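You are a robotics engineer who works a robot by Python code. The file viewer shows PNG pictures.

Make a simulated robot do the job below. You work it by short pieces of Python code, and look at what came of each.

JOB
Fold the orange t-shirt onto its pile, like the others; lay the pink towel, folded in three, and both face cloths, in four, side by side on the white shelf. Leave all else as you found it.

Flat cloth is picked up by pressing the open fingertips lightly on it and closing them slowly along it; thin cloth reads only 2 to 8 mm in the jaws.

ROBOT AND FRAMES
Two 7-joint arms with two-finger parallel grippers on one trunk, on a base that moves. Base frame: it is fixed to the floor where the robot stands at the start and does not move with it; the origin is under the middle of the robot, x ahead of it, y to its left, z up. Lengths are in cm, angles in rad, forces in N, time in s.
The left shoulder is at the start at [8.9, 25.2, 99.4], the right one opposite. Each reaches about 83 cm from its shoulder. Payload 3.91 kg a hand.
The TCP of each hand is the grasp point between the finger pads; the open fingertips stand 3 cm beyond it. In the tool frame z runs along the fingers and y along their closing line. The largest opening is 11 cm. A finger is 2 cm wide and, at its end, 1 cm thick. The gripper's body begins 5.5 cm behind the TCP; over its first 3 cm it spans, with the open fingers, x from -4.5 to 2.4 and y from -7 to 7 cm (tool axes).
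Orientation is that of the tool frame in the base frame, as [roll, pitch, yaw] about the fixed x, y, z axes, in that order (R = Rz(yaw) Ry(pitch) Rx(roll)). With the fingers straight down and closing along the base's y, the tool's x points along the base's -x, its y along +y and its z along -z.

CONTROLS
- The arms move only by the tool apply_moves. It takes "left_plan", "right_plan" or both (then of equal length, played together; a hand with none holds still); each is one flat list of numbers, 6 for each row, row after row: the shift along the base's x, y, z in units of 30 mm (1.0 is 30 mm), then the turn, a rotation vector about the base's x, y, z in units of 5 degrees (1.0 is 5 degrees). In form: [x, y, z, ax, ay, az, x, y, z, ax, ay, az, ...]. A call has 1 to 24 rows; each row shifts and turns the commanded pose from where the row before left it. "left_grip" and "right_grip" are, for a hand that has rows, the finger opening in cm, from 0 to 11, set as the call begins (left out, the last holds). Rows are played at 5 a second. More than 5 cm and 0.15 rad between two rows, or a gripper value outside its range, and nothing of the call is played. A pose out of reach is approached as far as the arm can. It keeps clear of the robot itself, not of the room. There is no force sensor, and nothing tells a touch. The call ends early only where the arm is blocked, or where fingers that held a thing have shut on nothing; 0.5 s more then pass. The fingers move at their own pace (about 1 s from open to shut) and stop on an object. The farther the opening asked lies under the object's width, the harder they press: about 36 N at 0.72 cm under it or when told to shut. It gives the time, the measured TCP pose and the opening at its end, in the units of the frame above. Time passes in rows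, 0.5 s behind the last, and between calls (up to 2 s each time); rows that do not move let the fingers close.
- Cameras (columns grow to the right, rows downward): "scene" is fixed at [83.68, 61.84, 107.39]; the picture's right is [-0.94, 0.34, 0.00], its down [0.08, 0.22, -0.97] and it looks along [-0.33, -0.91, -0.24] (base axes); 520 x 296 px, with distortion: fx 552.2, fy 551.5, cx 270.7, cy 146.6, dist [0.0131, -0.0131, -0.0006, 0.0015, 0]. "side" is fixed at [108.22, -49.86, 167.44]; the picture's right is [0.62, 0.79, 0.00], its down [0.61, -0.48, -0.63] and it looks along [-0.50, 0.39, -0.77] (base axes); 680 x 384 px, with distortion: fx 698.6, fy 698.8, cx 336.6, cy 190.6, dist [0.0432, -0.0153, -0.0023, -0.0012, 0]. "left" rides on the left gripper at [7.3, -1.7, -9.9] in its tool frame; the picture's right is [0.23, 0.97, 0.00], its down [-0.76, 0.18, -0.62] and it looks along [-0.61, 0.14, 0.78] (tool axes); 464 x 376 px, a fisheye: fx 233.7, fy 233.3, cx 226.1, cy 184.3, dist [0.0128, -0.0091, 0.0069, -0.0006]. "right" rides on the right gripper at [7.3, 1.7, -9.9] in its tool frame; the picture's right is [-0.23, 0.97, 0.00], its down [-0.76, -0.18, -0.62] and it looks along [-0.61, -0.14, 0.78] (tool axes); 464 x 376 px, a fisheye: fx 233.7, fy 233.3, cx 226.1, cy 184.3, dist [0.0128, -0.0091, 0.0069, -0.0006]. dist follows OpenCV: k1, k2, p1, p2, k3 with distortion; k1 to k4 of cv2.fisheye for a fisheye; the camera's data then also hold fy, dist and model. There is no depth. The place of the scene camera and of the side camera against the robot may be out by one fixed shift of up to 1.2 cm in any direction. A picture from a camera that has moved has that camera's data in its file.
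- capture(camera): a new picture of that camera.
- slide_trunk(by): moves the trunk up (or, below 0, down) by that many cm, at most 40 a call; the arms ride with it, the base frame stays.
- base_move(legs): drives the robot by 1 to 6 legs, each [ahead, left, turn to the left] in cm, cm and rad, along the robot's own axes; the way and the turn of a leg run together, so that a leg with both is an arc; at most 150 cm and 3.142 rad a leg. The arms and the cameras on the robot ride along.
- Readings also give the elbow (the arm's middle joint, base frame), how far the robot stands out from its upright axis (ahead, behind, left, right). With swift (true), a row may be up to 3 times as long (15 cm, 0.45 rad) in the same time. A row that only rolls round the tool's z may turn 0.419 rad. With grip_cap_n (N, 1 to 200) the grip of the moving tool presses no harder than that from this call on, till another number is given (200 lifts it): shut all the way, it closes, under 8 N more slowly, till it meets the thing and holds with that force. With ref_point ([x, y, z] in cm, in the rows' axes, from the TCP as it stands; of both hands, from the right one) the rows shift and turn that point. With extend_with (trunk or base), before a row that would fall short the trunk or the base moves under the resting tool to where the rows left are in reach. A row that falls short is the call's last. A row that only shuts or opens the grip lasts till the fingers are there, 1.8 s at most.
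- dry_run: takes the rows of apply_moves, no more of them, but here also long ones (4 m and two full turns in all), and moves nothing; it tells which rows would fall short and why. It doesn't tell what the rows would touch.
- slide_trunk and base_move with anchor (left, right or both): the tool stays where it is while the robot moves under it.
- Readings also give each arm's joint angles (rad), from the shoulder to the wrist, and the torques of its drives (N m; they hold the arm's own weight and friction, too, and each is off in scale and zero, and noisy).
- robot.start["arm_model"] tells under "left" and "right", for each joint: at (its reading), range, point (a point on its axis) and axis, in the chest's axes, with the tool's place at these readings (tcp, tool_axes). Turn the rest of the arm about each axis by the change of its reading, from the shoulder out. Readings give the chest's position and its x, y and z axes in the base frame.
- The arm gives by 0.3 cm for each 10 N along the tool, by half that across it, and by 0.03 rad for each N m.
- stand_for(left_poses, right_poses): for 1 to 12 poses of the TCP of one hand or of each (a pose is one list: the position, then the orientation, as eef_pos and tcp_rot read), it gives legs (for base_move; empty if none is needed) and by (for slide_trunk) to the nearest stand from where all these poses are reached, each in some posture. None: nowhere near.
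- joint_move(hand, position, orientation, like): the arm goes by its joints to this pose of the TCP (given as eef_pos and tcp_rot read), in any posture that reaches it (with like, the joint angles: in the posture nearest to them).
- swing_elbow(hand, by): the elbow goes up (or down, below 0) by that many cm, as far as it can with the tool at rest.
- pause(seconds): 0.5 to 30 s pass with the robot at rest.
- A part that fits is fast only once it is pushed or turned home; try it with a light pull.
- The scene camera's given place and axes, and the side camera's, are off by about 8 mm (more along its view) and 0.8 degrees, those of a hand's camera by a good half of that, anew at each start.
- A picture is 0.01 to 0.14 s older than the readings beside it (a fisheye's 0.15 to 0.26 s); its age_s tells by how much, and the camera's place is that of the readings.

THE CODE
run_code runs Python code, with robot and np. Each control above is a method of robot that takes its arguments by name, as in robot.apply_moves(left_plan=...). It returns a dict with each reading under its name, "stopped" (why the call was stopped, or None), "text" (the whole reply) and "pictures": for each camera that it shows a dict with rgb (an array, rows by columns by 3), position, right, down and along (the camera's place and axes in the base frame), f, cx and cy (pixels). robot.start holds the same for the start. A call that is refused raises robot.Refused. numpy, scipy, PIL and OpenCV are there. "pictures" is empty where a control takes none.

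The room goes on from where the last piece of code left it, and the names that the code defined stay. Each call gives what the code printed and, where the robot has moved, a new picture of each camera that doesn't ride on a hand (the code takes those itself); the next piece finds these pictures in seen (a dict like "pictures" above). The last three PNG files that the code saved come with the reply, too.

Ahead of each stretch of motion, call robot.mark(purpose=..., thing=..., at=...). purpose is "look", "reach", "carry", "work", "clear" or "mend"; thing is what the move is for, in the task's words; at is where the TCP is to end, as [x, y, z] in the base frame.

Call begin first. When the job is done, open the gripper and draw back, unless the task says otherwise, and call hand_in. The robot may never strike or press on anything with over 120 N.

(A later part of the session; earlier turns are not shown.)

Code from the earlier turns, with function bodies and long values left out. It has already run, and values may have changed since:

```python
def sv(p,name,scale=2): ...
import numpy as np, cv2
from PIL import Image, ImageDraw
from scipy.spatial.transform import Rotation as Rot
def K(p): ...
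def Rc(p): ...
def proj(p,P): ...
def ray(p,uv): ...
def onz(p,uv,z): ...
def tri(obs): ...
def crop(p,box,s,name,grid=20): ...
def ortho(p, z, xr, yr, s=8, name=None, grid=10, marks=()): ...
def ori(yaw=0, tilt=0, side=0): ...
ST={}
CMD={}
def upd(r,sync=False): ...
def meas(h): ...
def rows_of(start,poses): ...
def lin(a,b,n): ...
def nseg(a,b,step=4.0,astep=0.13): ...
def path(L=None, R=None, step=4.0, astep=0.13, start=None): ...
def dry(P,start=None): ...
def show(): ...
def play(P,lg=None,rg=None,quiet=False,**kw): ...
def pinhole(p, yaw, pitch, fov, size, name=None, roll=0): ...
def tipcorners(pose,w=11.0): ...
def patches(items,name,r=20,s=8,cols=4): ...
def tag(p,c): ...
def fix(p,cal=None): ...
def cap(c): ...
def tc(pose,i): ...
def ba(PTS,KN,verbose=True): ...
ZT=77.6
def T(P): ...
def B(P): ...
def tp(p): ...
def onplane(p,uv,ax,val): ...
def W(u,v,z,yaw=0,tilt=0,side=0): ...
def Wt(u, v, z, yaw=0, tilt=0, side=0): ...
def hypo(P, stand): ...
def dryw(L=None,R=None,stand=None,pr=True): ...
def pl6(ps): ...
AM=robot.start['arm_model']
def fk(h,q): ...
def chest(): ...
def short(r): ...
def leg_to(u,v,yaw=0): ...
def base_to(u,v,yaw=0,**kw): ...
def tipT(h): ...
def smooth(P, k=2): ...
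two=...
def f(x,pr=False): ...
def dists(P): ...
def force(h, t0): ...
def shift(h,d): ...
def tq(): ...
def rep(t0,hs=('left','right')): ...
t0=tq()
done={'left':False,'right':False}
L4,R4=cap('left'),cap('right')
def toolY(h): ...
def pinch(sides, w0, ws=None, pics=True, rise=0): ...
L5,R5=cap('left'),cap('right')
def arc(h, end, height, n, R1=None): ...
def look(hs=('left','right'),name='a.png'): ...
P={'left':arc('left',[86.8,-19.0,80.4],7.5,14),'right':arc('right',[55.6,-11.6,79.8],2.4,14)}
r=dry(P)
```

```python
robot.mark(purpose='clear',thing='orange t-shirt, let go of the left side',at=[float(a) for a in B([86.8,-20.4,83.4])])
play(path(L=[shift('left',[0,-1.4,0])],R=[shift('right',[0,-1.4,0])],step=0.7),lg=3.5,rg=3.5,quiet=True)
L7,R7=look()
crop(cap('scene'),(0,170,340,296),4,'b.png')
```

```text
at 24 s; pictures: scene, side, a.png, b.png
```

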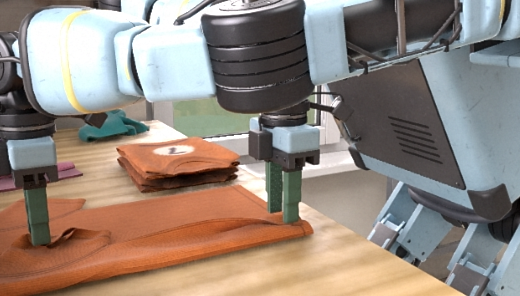

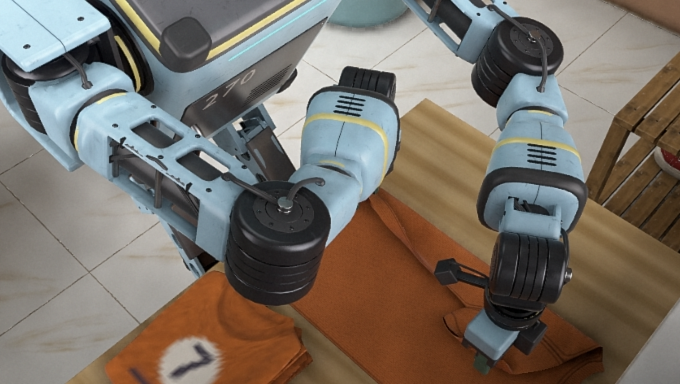

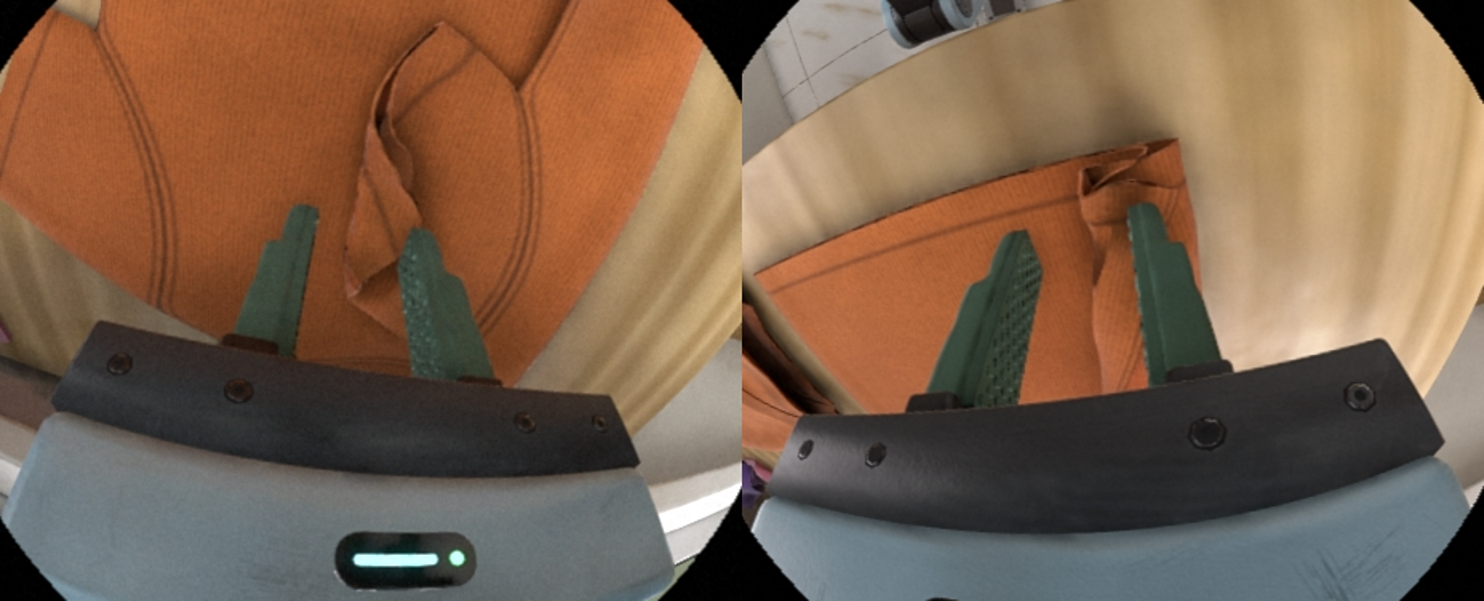

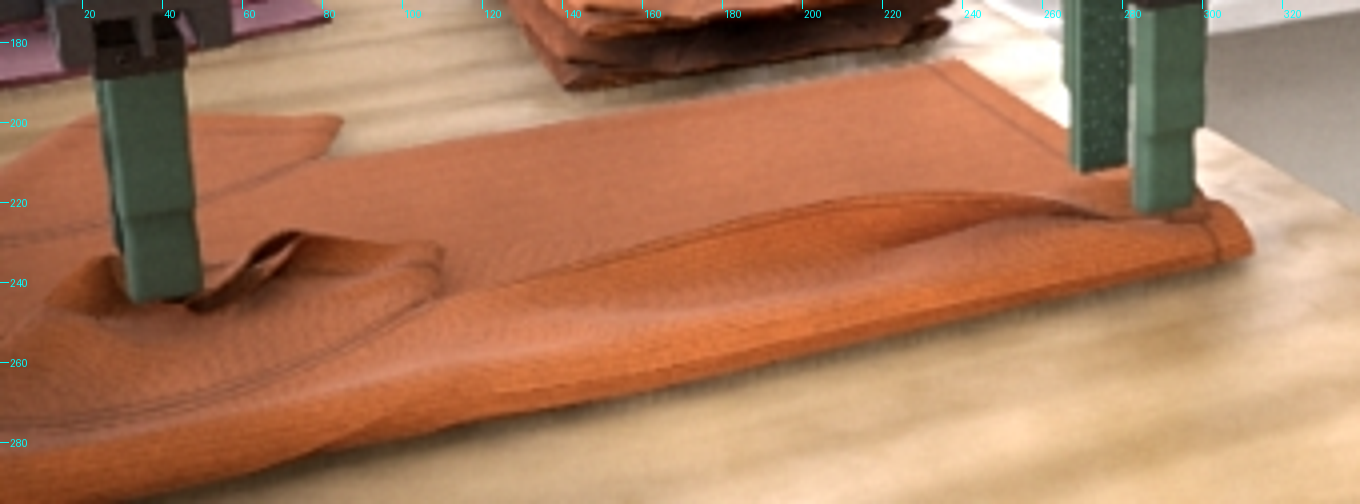

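```python
robot.mark(purpose='work',thing='orange t-shirt, stroke the folded edge flat',at=[float(a) for a in B([86.8,-25.4,83.4])])
play(path(L=[shift('left',[0,-5,-0.2])],R=[shift('right',[0,-5,0])],step=1.0),quiet=True)
L8,R8=look()
crop(cap('scene'),(0,170,340,296),4,'b.png')
```

```text
at 26 s; pictures: scene, side, a.png, b.png
```

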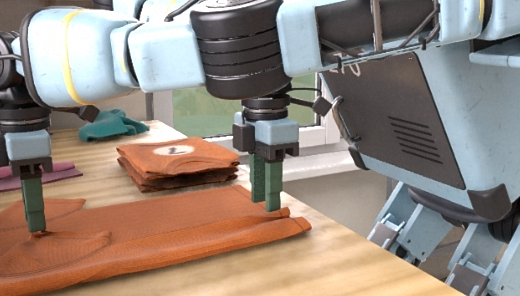

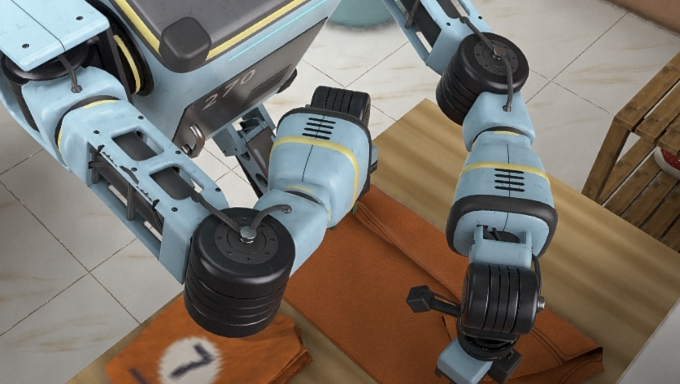

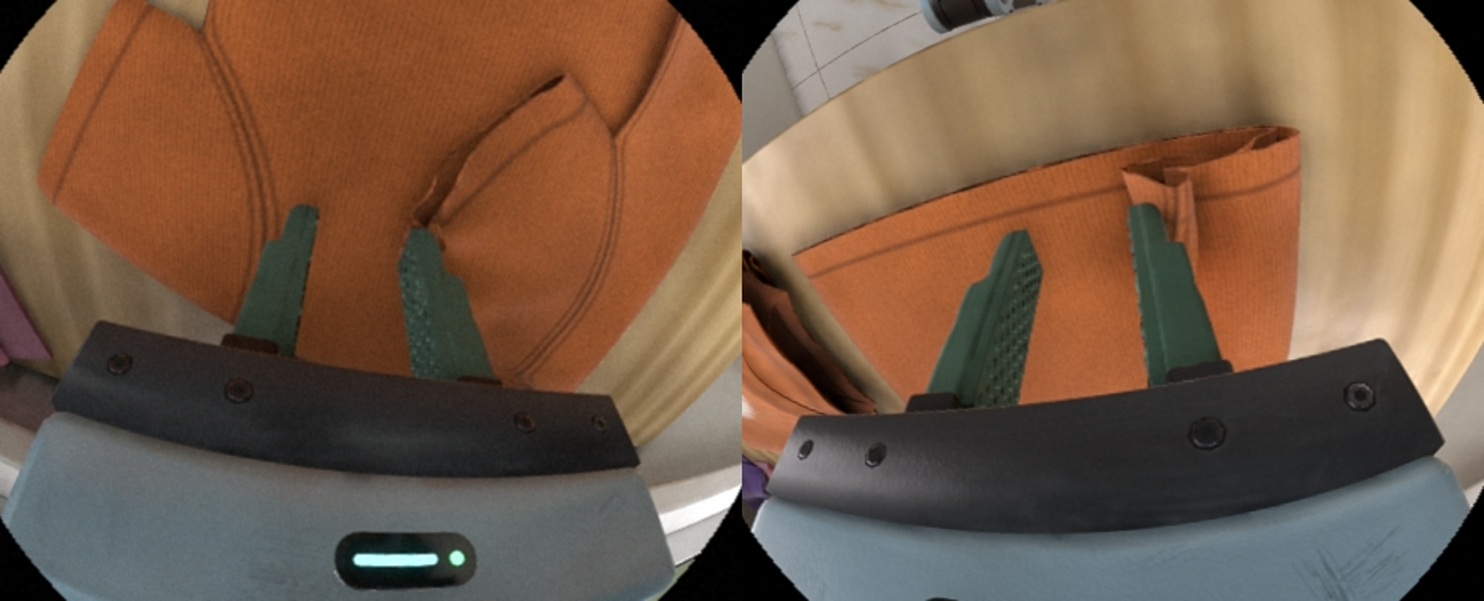

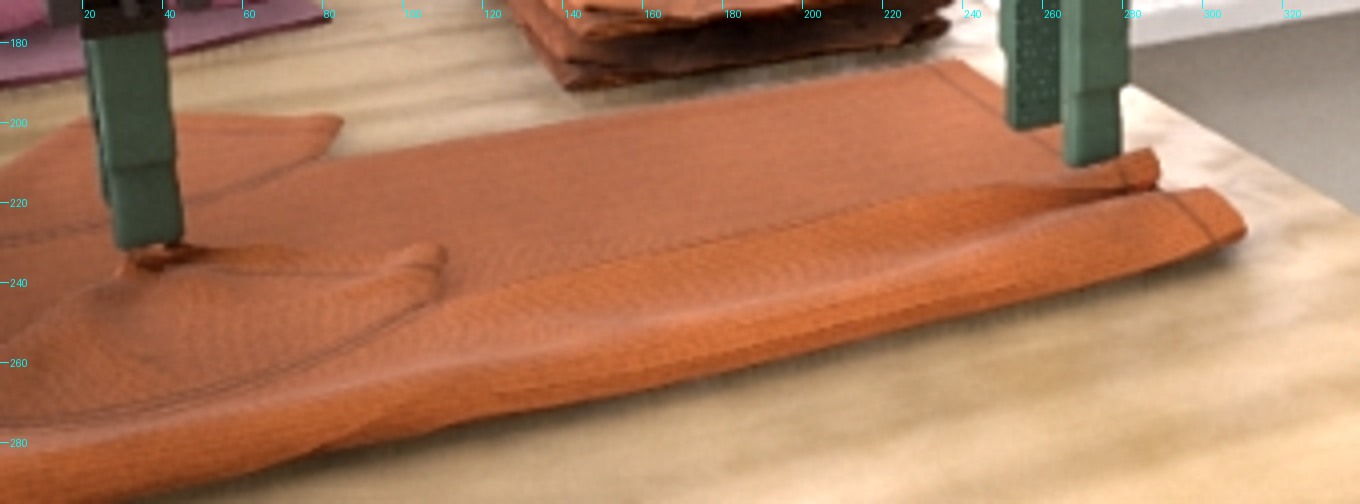

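```python
robot.mark(purpose='clear',thing='orange t-shirt, left side folded',at=[float(a) for a in B([85,-27.5,88])])
P=smooth(path(L=[shift('left',[0,-2.4,-0.2]),shift('left',[-1.5,-3,5])],R=[shift('right',[0,-2.6,-0.1]),shift('right',[0,-6,5])],step=[1.2,2.5]),1)
r=dry(P)
if short(r)=='ok':
    play(P,quiet=True); L9,R9=look(); crop(cap('scene'),(0,170,340,296),4,'b.png')
```

```text
every row is in reach
at 27 s; pictures: scene, side, a.png, b.png
```

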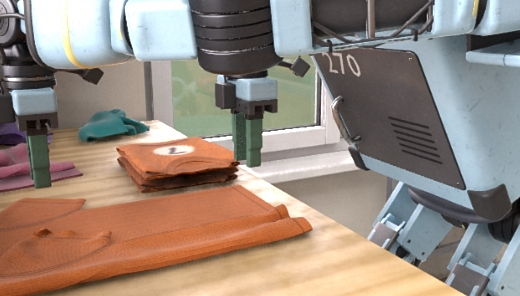

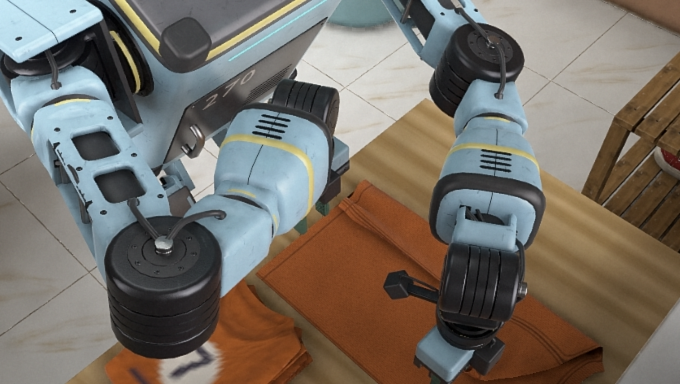

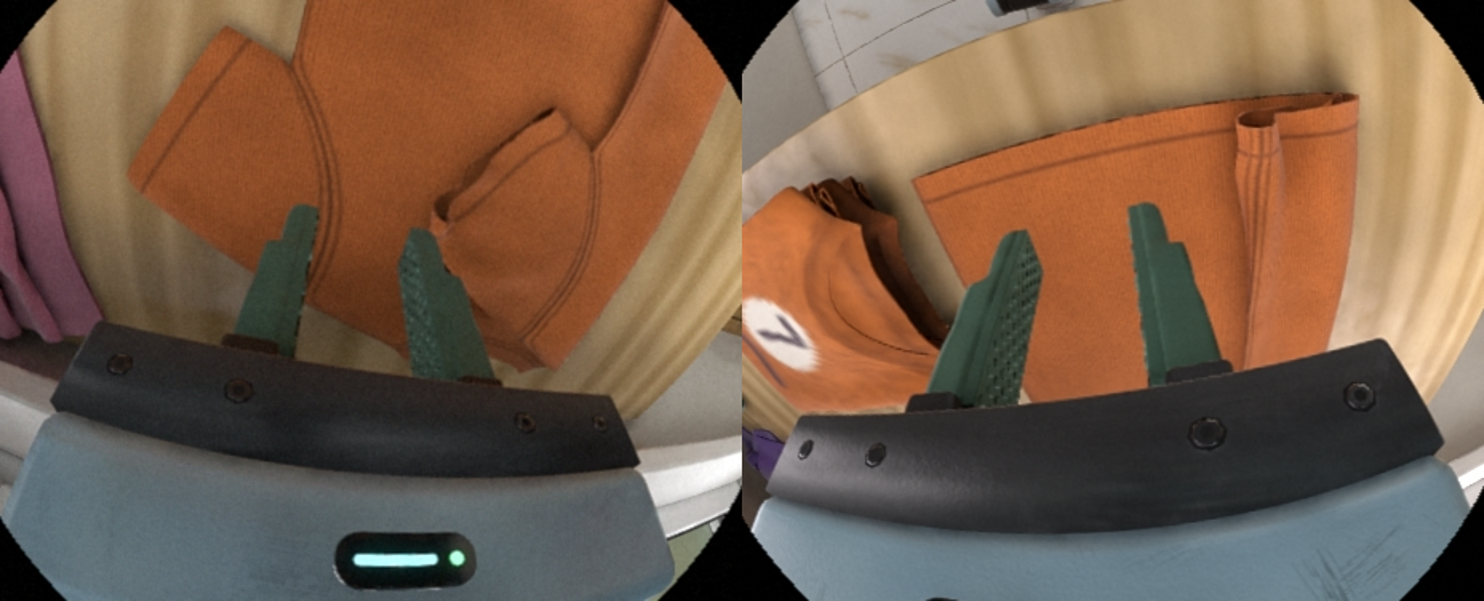

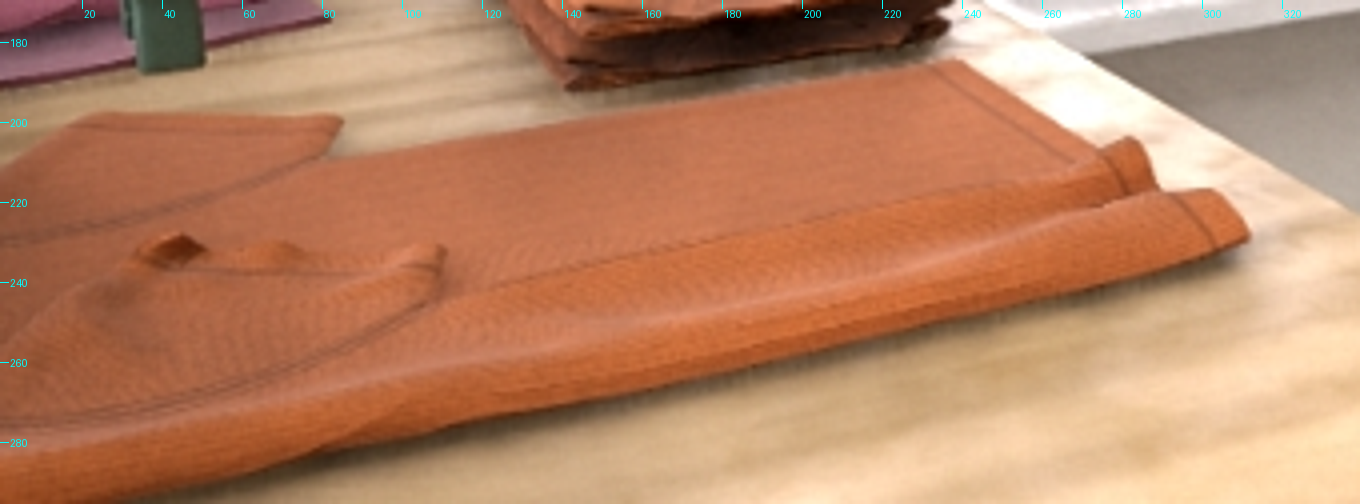

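```python
print(tipT('left'),tipT('right'))
P=smooth(path(L=[Wt(76,-17,88),Wt(62,-17,87),Wt(55.6,-31.4,83)],R=[Wt(60,-38,88),Wt(75,-46,88),Wt(86.8,-40.4,83)],step=4),3)
print(len(P['left'])); r=dry(P)
def orth2(items,name,s=22,z=None,half=15):
    ims=[np.array(ortho(tp(p),z or ZT+.45,(c[0]-half,c[0]+half),(c[1]-half,c[1]+half),s,grid=5,marks=m)) for p,c,m in items]
    hh=min(i.shape[0] for i in ims); Image.fromarray(np.hstack([i[:hh] for i in ims])).save(name)
if short(r)=='ok':
    robot.mark(purpose='reach',thing='orange t-shirt, right sleeve and hem',at=[float(a) for a in B([86.8,-40.4,81.3])])
    play(P); L10,R10=look()
    orth2([(L10,(60,-27),[(55.6,-29.65),(55.6,-33.15)]),(R10,(87,-37),[(86.8,-38.65),(86.8,-42.15)])],'b.png',z=78.4)
```

```text
[ 85.29378275 -28.37817628  85.06000625] [ 55.62731906 -24.14182494  84.85002453]
14
every row is in reach
STOPPED t: 28.8
left_eef_pos: [77.82, -7.64, 90.48]
left_tcp_rot: [-3.136, 0.009, -3.0]
left_gripper_width: 3.46
left_joint angles: [1.92, 0.201, -1.417, 1.632, 1.412, -1.695, 1.414]
left_joint torques: [19.71, -0.17, 9.29, 1.22, 0.07, -0.07, -0.02]
left_elbow: [65.9, 20.6, 105.91]
right_eef_pos: [65.37, -27.84, 90.67]
right_tcp_rot: [3.136, -0.005, -2.992]
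right_gripper_width: 3.46
right_joint angles: [2.302, 0.897, -1.857, 2.48, -1.567, 1.386, -1.593]
right_joint torques: [14.34, 0.26, 6.0, 0.07, 0.11, 0.15, 0.03]
right_elbow: [66.5, -58.41, 115.0]
left joints allow a turn about the tool's z of: [4.363, -1.571]
right joints allow a turn about the tool's z of: [4.538, -1.396]
trunk travel left (down, up): [-37.3, 14.2]
robot x, y, heading: [30.52, -13.53, 0.138]
stands out: [52.0, 30.0, 35.0, 56.0]
chest position: [35.52, -12.66, 111.76]
chest axes: [[0.8651, 0.1188, -0.4873], [-0.1367, 0.9906, -0.0012], [0.4826, 0.0676, 0.8732]]
stopped in row 6 (right hand): the arm was blocked; the commanded pose is now the measured one
left [77.82 -7.64 90.48] err [0. 0. 0.] aerr 0.000 w 3.46 q [1.92, 0.201, -1.417, 1.632, 1.412, -1.695, 1.414] elb [65.9, 20.6, 105.91]
right [ 65.37 -27.84  90.67] err [0. 0. 0.] aerr 0.000 w 3.46 q [2.302, 0.897, -1.857, 2.48, -1.567, 1.386, -1.593] elb [66.5, -58.41, 115.0]
t 28.8 base [30.52, -13.53, 0.138] chest [35.52, -12.66, 111.76] out [52.0, 30.0, 35.0, 56.0] trunk [-37.3, 14.2]
Traceback (most recent call last):
  File "code28", line 10, in <module>
    play(P); L10,R10=look()
    ~~~~^^^
  File "code4", line 57, in play
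    print('STOPPED',r['text']); upd(r,True); show(); raise RuntimeError('stopped')
                                                     ^^^^^^^^^^^^^^^^^^^^^^^^^^^^^
RuntimeError: stopped
at 29 s; pictures: scene, side
```

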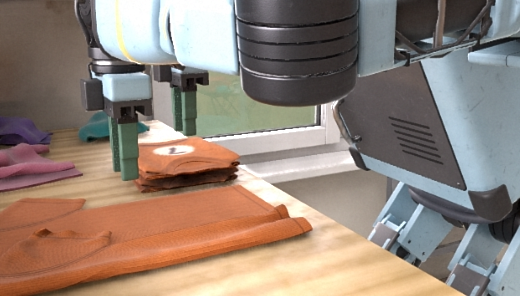

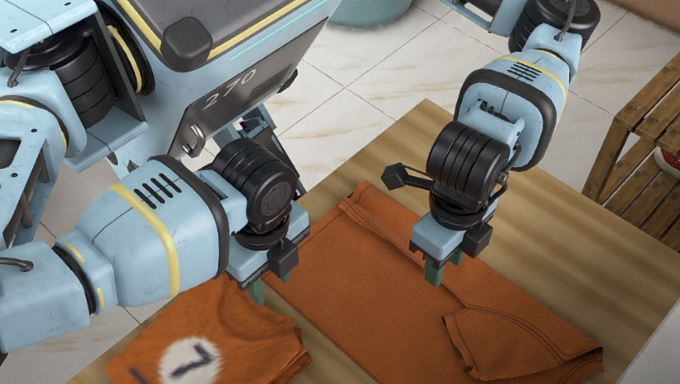

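```python
SHELF=(np.array([56.3,-103,109.5]),np.array([106,-72.8,112.4]))
BOXES={'shelf':SHELF,'bracket':(np.array([59,-103,98]),np.array([63,-80,110])),'bracket2':(np.array([98,-103,98]),np.array([103,-80,110])),
'sill':(np.array([101.2,-72,84]),np.array([125,60,88.6])),'back':(np.array([106.5,-110,0]),np.array([125,60,250])),'wall':(np.array([-100,-125,0]),np.array([125,-100.5,250])),
'table':(np.array([47.6,-100,74]),np.array([107,13.8,77.7]))}
def dbox(P,b): return np.linalg.norm(np.maximum(0,np.maximum(b[0]-P,P-b[1])),axis=-1)
def shoulder(h):
    c,C=chest(); return T(c+C@np.array(AM[h]['point'][1]))
def wrist(pose): return T(pose[0]-pose[1].apply([0,0,19.]))
def circ(h,S,Wr):
    d=Wr-S; D=min(np.linalg.norm(d),64.2); n=d/np.linalg.norm(d); a=(33.42**2-30.86**2+D*D)/(2*D); r=np.sqrt(max(33.42**2-a*a,0))
    out=np.cross([0,0,1.],n)*(1 if h=='left' else -1); out/=np.linalg.norm(out); up=np.array([0,0,1.])-n[2]*n; up/=np.linalg.norm(up)
    return S+a*n,r,out,up
def swivel(h):
    c,r,o,u=circ(h,shoulder(h),wrist(meas(h))); e=T(ST[h+'_elbow'])-c; return np.degrees(np.arctan2(e@u,e@o))
def clear(P,spread=20,S=None,sw=None,pr=True):
    res={}
    for h,ps in P.items():
        s0=swivel(h) if sw is None else sw; Sh=shoulder(h) if S is None else S[h]; worst={}
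        for i,ps_ in enumerate(ps):
            Wr=wrist(ps_); c,r,o,u=circ(h,Sh,Wr); t=np.linspace(0,1,7)[:,None]; parts={}
            for a in np.radians(s0+np.linspace(-spread,spread,5)):
                E=c+r*(np.cos(a)*o+np.sin(a)*u)
                parts.setdefault('arm',[]).extend(list(Sh+(E-Sh)*t)+list(E+(Wr-E)*t))
            p,R=ps_
            hand=[[x,y,z] for x in(-4.5,2.4) for y in(-7,0,7) for z in(-5.5,-9)]+[[x,y,z] for x in(-6,5) for y in(-5,5) for z in(-11,-15)]+[[10,y,z] for y in(-4,4) for z in(-8.5,-13)]
            H=T(p+R.apply(hand))
            for k,b in BOXES.items():
                for nm,dd in(('arm',dbox(np.array(parts['arm']),b).min()-6.5),('hand',dbox(H,b).min())):
                    if dd<worst.get((k,nm),(9e9,))[0]: worst[(k,nm)]=(round(float(dd),1),i+1)
        res[h]={k:v for k,v in worst.items() if v[0]<5}
        if pr: print(h,'swivel %.0f'%s0,res[h])
    return min([v[0] for r in res.values() for v in r.values()]+[5])
print(tipT('left'),tipT('right'),shoulder('right'),T(ST['right_elbow']))
clear({'right':[meas('right')]},0)
P=smooth(path(L=[Wt(68,-13,87.5),Wt(58,-17,86.5),Wt(55.6,-31.4,83)],R=[Wt(67,-33,87.5),Wt(80,-35,86.5),Wt(86.8,-40.4,83)],step=3.5),2)
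for i in range(len(P['right'])): print(i+1,end=' '); clear({'right':[P['right'][i]]})
r=dry(P)
```

```text
[ 76.00062752 -18.51895843  87.48016841] [ 60.79284575 -36.7350997   87.67008442] [ 35.03630575 -42.73430315 110.81564   ] [ 57.62998502 -67.1771012  115.        ]
right swivel 10 {('shelf', 'arm'): (-0.2, 1)}
1 right swivel 10 {('shelf', 'arm'): (0.1, 1)}
2 right swivel 10 {('shelf', 'arm'): (1.4, 1)}
3 right swivel 10 {('shelf', 'arm'): (2.5, 1)}
4 right swivel 10 {('shelf', 'arm'): (3.1, 1)}
5 right swivel 10 {('shelf', 'arm'): (3.7, 1)}
6 right swivel 10 {('shelf', 'arm'): (4.4, 1)}
7 right swivel 10 {}
8 right swivel 10 {}
9 right swivel 10 {}
10 right swivel 10 {}
11 right swivel 10 {}
12 right swivel 10 {}
every row is in reach
at 29 s; pictures: scene, side
```

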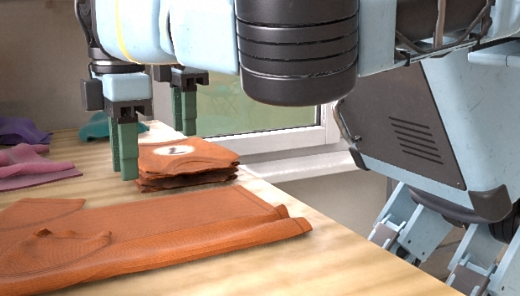

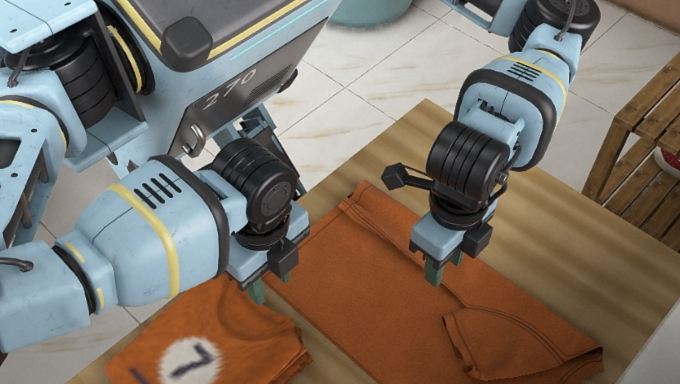

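```python
P=smooth(path(L=[Wt(68,-12,87.5),Wt(58,-17,86.5),Wt(55.6,-31.4,83)],R=[Wt(66,-31.5,87.5),Wt(80,-34,86.5),Wt(86.8,-40.4,83)],step=3.5),2)
r=dry(P)
if short(r)=='ok':
    robot.mark(purpose='reach',thing='orange t-shirt, right sleeve and hem',at=[float(a) for a in B([86.8,-40.4,81.3])])
    play(P); L10,R10=look()
    orth2([(L10,(60,-27),[(55.6,-29.65),(55.6,-33.15)]),(R10,(87,-37),[(86.8,-38.65),(86.8,-42.15)])],'b.png',z=78.3)
    print(swivel('left'),swivel('right'))
```

```text
every row is in reach
left [ 59.48 -23.32  86.02] err [ 0.02 -0.05  0.02] aerr 0.006 w 3.46 q [1.843, -0.216, -1.595, 1.803, 1.351, -1.655, 2.018] elb [65.89, 6.71, 103.3]
right [ 91.68 -27.87  85.92] err [ 0.06 -0.07 -0.08] aerr 0.006 w 3.46 q [2.126, 0.623, -1.824, 1.438, -1.501, 1.346, -2.344] elb [71.5, -50.49, 111.4]
t 31.9 base [30.53, -13.53, 0.138] chest [35.54, -12.77, 111.8] out [64.0, 30.0, 32.0, 50.0] trunk [-37.3, 14.2]
-10.98080374094984 11.427084390940555
at 32 s; pictures: scene, side, a.png, b.png
```

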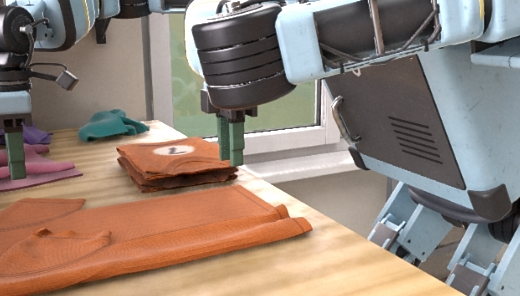

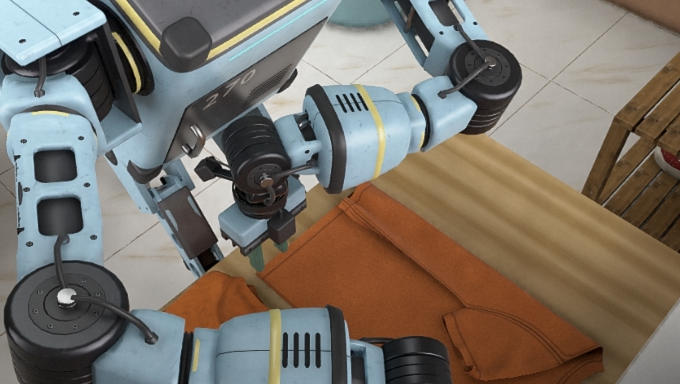

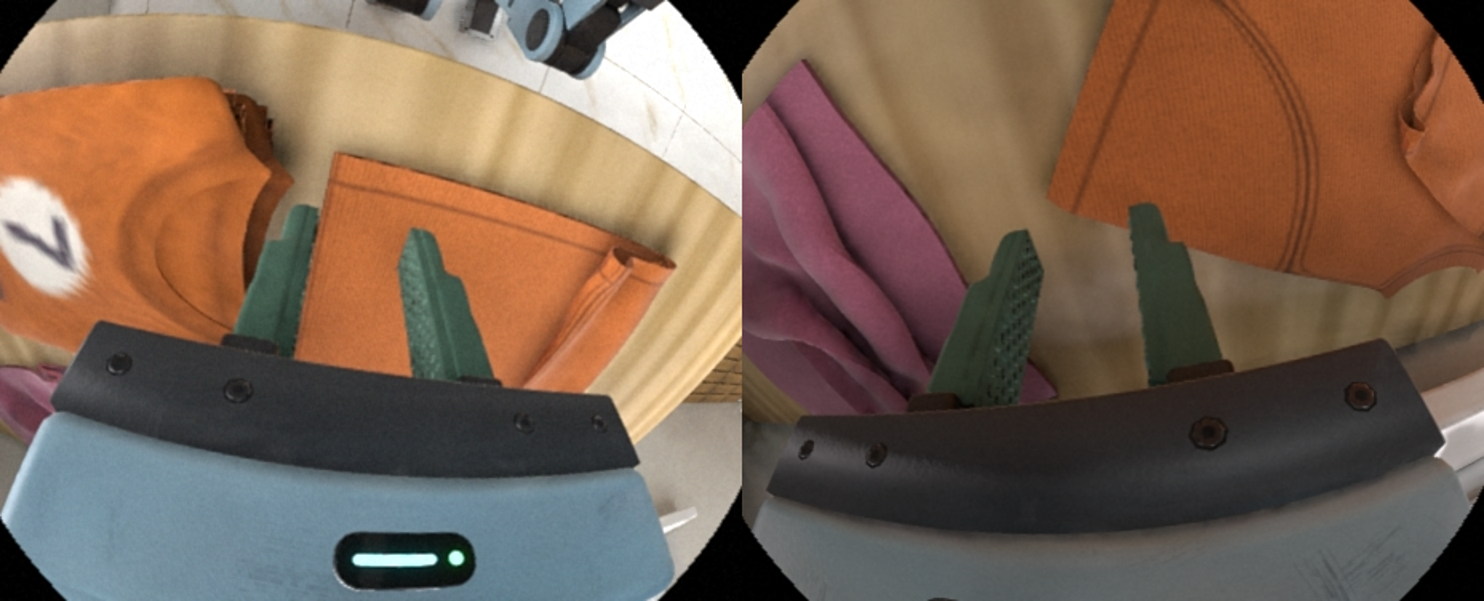

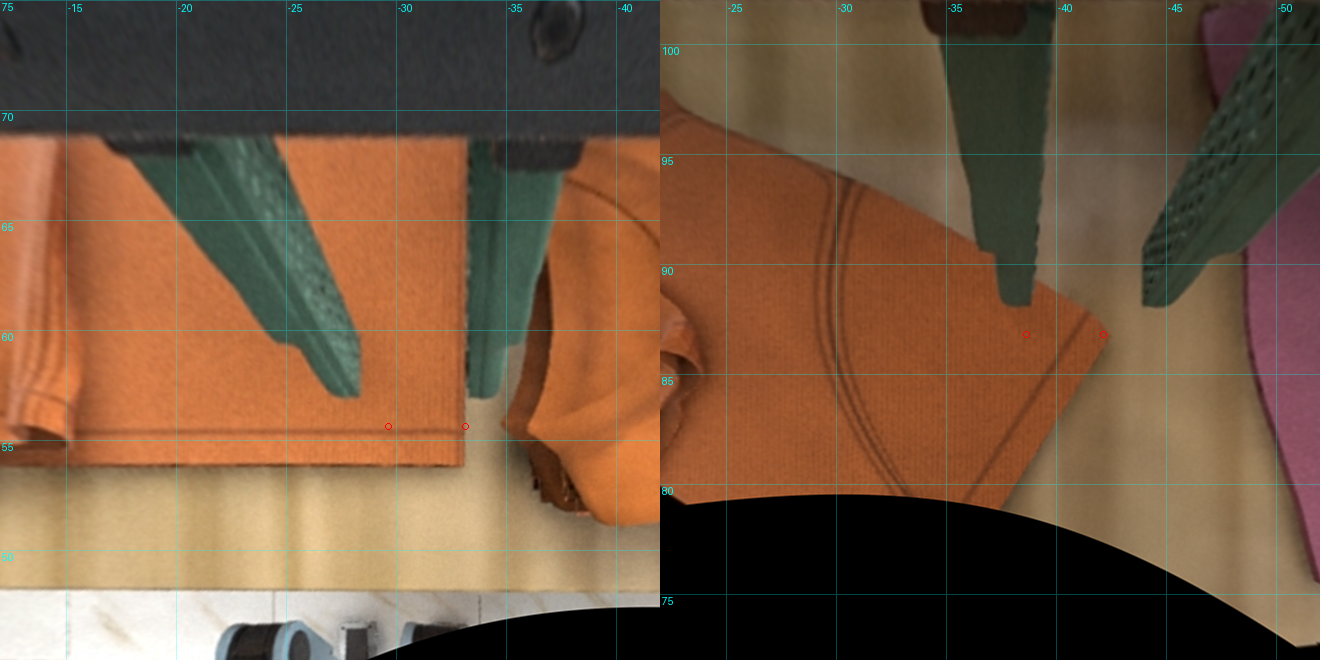

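```python
orth2([(R9,(60,-27),[]),(L9,(87,-37),[])],'a.png',z=78.3)
SD3=cap('side'); SC3=cap('scene')
it=[]
for p,ps in((SD3,meas('left')),(SC3,meas('left')),(SC3,meas('right'))):
    uv=proj(fix(p),tipcorners(ps,3.5)); it.append((p,uv.mean(0),uv))
patches(it,'b.png',r=25,s=8,cols=3)
```

```text
at 32 s; pictures: a.png, b.png
```

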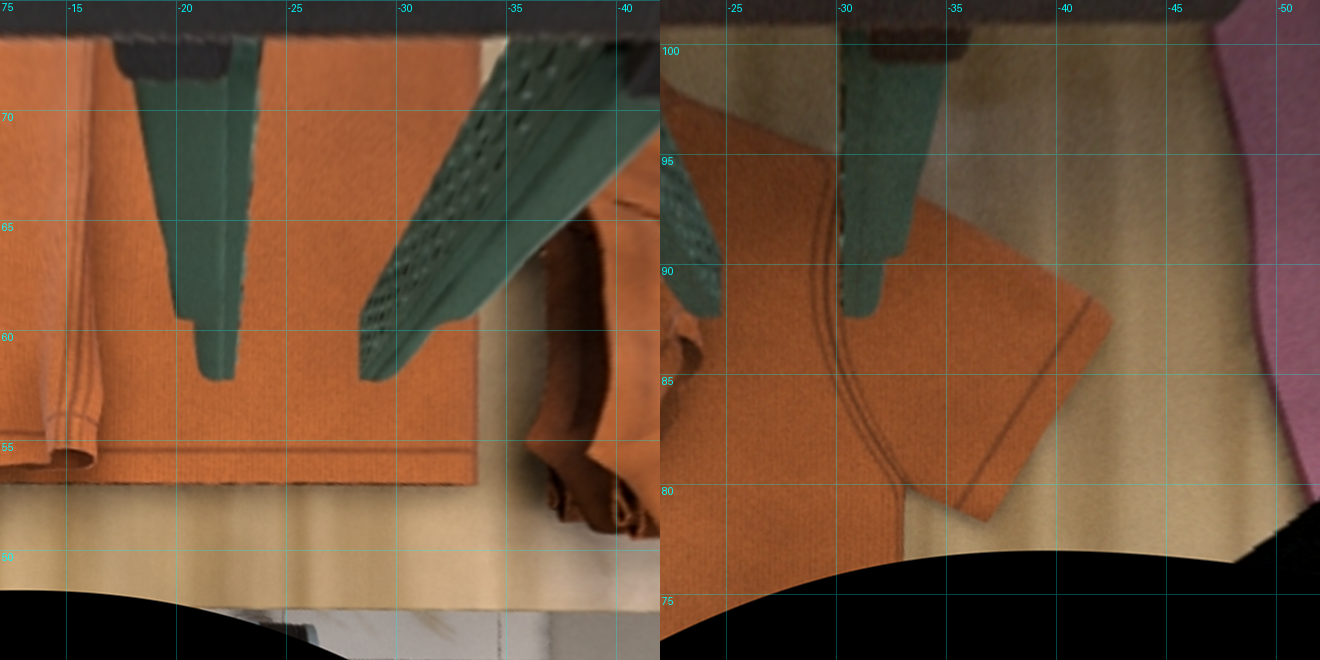

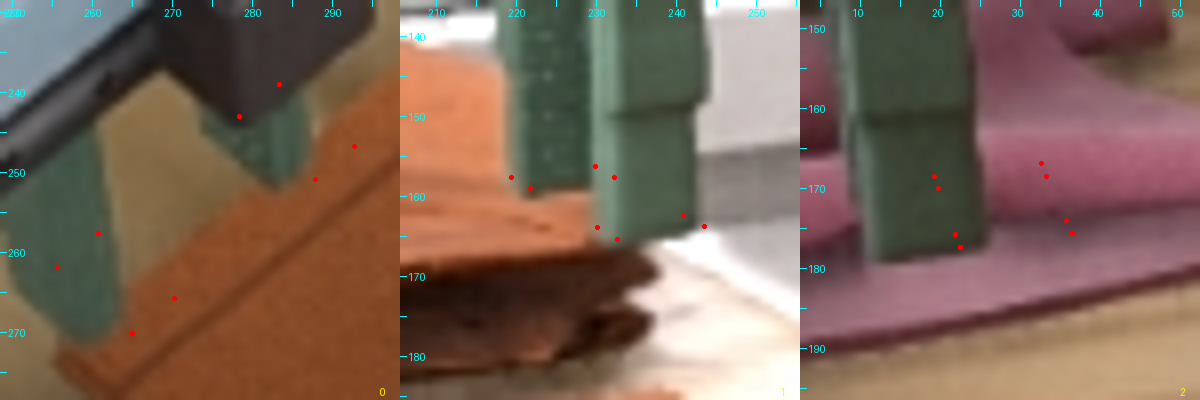

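```python
def touch(T_,want=0.25,step=1.5,maxit=5):
    # T_: hand -> pose a little under the expected surface
    global t0
    pre={h:[(p+np.array([0,0,1.2]),R),(p,R)] for h,(p,R) in T_.items()}
    t0=tq()
    play(path(L=pre.get('left'),R=pre.get('right'),step=[step*1.5,0.6]),quiet=True); rep(t0,list(T_))
    for i in range(maxit):
        P={}
        for h in T_:
            dz=meas(h)[0][2]-CMD[h][0][2]
            if dz<0.15: P[h]=[shift(h,[0,0,-0.3])]
            elif dz>want+0.2: P[h]=[shift(h,[0,0,dz-want])]
        if not P: break
        play(P,quiet=True); rep(t0,list(T_))
touch({'left':Wt(55.9,-30.5,78.2),'right':Wt(85.6,-38.9,78.2)})
look()
```

```text
left tip [ 55.91 -30.53  78.36] dz 0.16 F [0.9 1.5 3.1] w 3.46;  right tip [ 85.63 -39.01  78.31] dz 0.11 F [-0.8 -1.9  5.8] w 3.46;
  left tip [ 55.91 -30.53  78.37] dz 0.17 F [1.3 1.5 4. ] w 3.46;  right tip [ 85.63 -39.01  78.28] dz 0.38 F [-4.3 -4.  14.4] w 3.46;
at 34 s; pictures: scene, side, a.png
```

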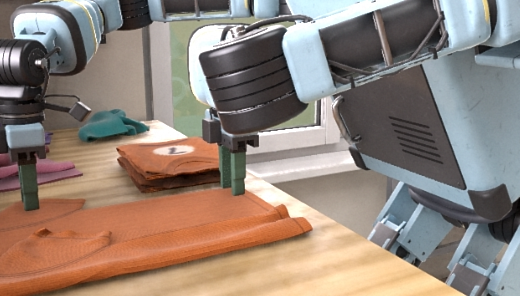

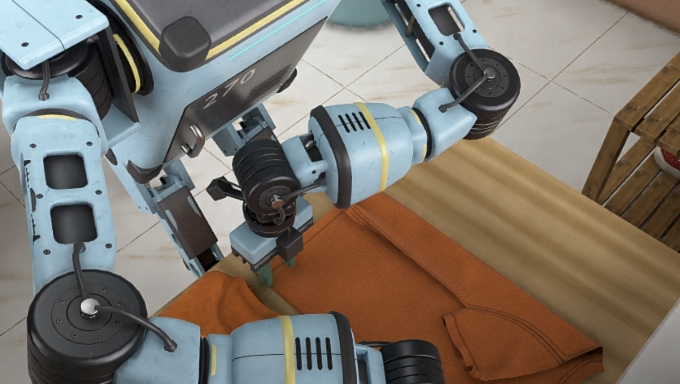

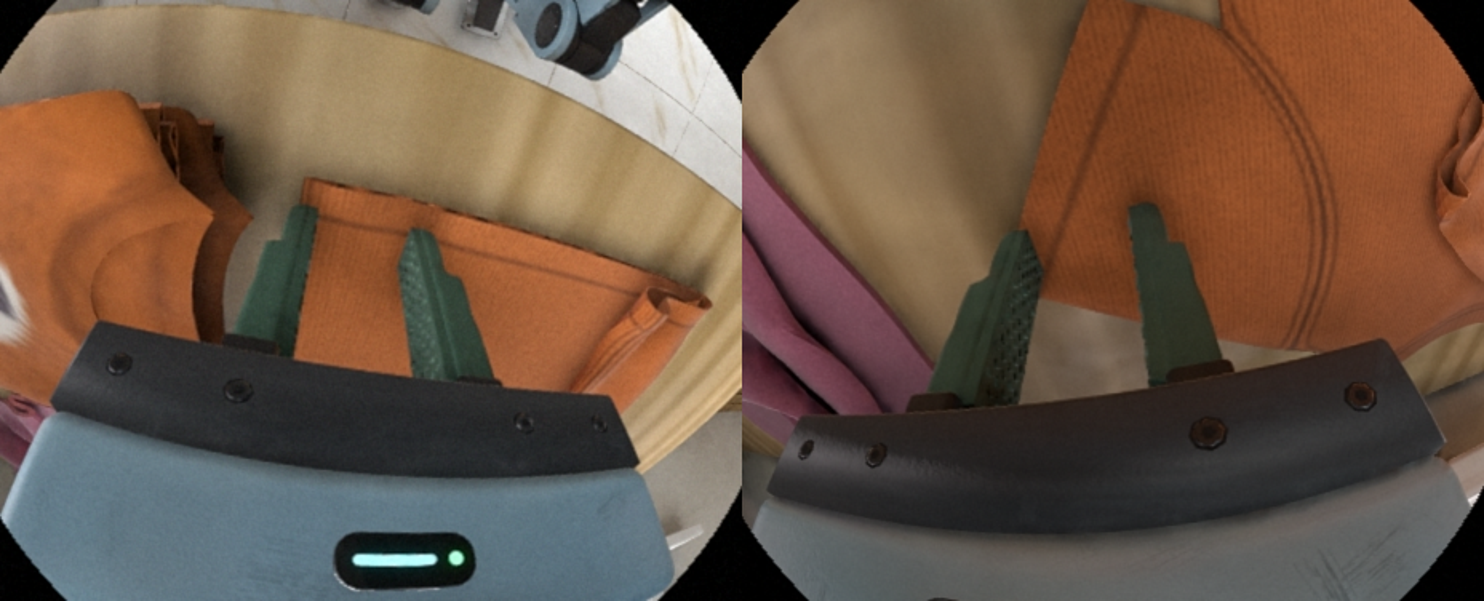

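```python
pinch({'left':1,'right':1},3.5,[2.4,1.3,0])
a,b=tipT('left'),tipT('right')
if ST['left_gripper_width']>0.2 and ST['right_gripper_width']>0.2:
    P={'left':arc('left',[a[0],a[1]+5.8,79.6],2.4,14),'right':arc('right',[b[0],b[1]+22.4,80.8],7.5,14)}
    r=dry(P); clear(P)
    if short(r)=='ok':
        robot.mark(purpose='work',thing='orange t-shirt, fold right side in',at=[float(a) for a in P['right'][-1][0]])
        play(P); L11,R11=look()
        ortho(tp(cap('side')),ZT+.8,(45,105),(-50,15),14,'b.png',grid=5)
```

```text
left tip [ 55.89 -30.08  78.39] dz 0.19 F [ 1.2 -1.3  3.6] w 2.34;  right tip [ 85.65 -38.51  78.28] dz 0.38 F [-2.7 -3.4 13. ] w 2.37;
  left tip [ 55.89 -29.52  78.36] dz 0.16 F [ 1.1 -1.   1.6] w 1.34;  right tip [ 85.67 -37.87  78.28] dz 0.38 F [-1.7 -2.6 12.3] w 1.15;
  left tip [ 55.89 -29.11  78.36] dz 0.16 F [1.5 2.1 6.3] w 0.48;  right tip [ 85.68 -37.54  78.3 ] dz 0.40 F [-1.9 -4.  12. ] w 0.45;
every row is in reach
left swivel -11 {}
right swivel 13 {}
left [ 58.7  -15.23  82.64] err [ 0.09 -0.01  0.04] aerr 0.005 w 0.48 q [1.801, 0.03, -1.669, 2.053, 1.279, -1.607, 2.033] elb [65.79, 14.8, 101.4]
right [86.95 -2.96 83.75] err [-0.   -0.02 -0.05] aerr 0.004 w 0.45 q [2.046, -0.007, -1.799, 1.061, -1.492, 1.356, -2.082] elb [73.2, -29.9, 109.09]
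t 41.0 base [30.53, -13.54, 0.138] chest [35.56, -12.81, 111.83] out [63.0, 30.0, 31.0, 31.0] trunk [-37.3, 14.2]
at 41 s; pictures: scene, side, p.png, a.png, b.png
```

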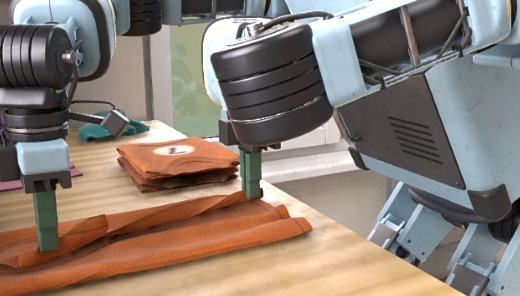

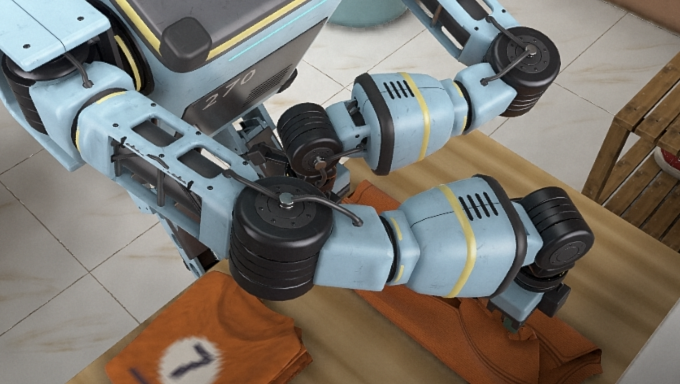

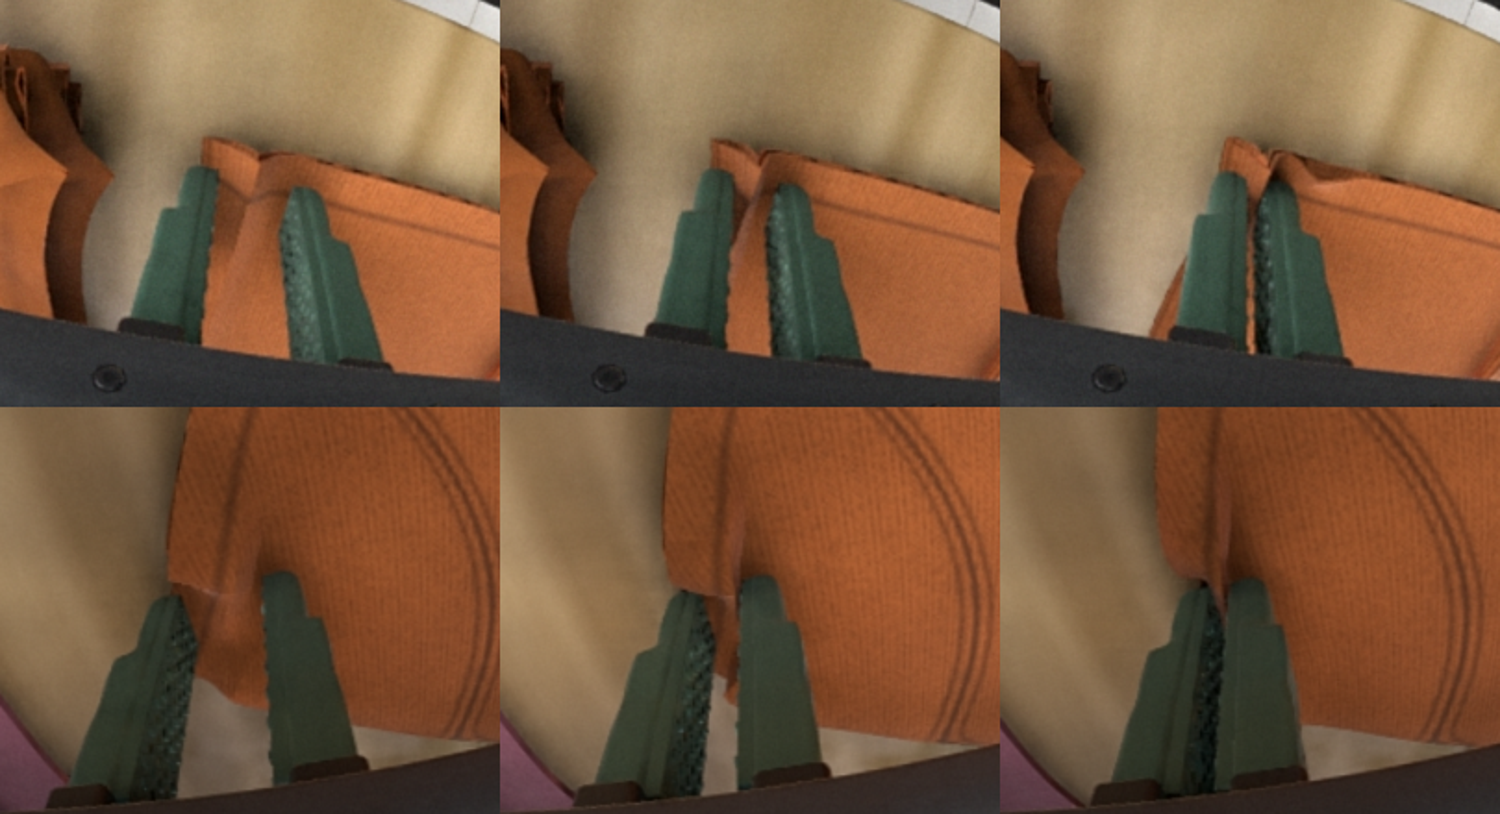

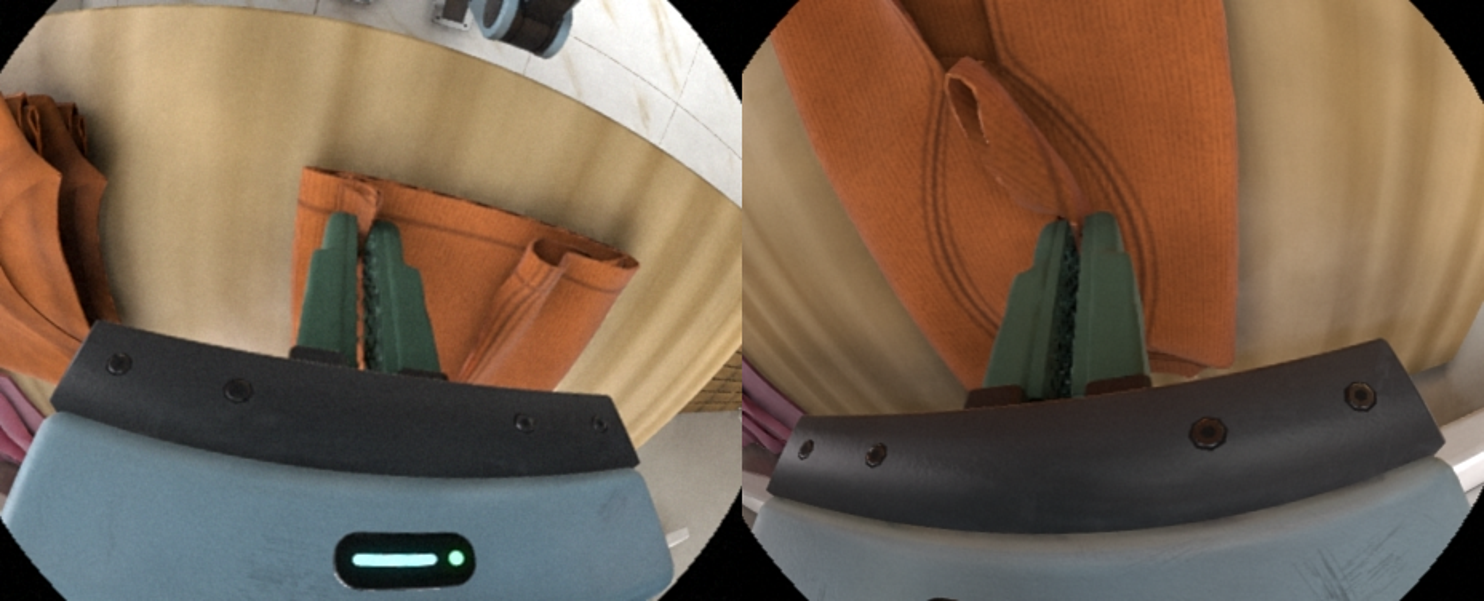

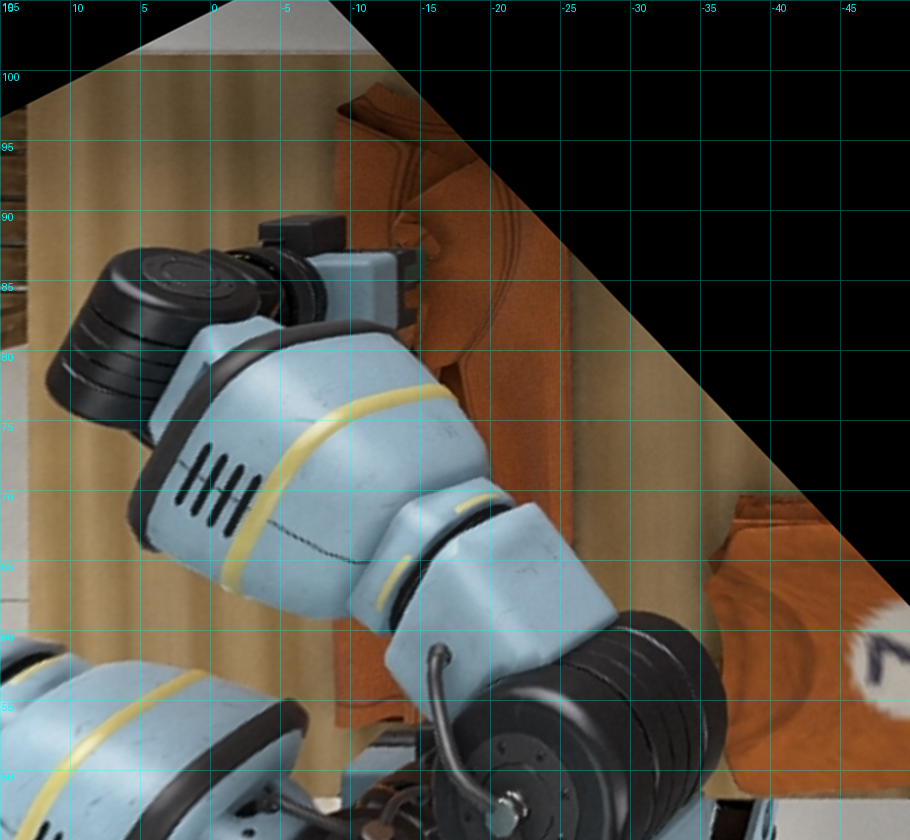

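```python
robot.mark(purpose='work',thing='orange t-shirt, stroke the folded edge flat',at=[float(a) for a in B([85.6,-7.5,83.6])])
play(path(L=[shift('left',[0,1.0,0])],R=[shift('right',[0,1.3,0])],step=0.7),lg=2.5,rg=3.2,quiet=True)
P=path(L=[shift('left',[0,5.0,-0.25])],R=[shift('right',[0,6,-0.3])],step=1.2); r=dry(P)
if short(r)=='ok': play(P,quiet=True)
L12,R12=look(); crop(cap('scene'),(0,170,340,296),4,'b.png')
```

```text
every row is in reach
at 44 s; pictures: scene, side, a.png, b.png
```

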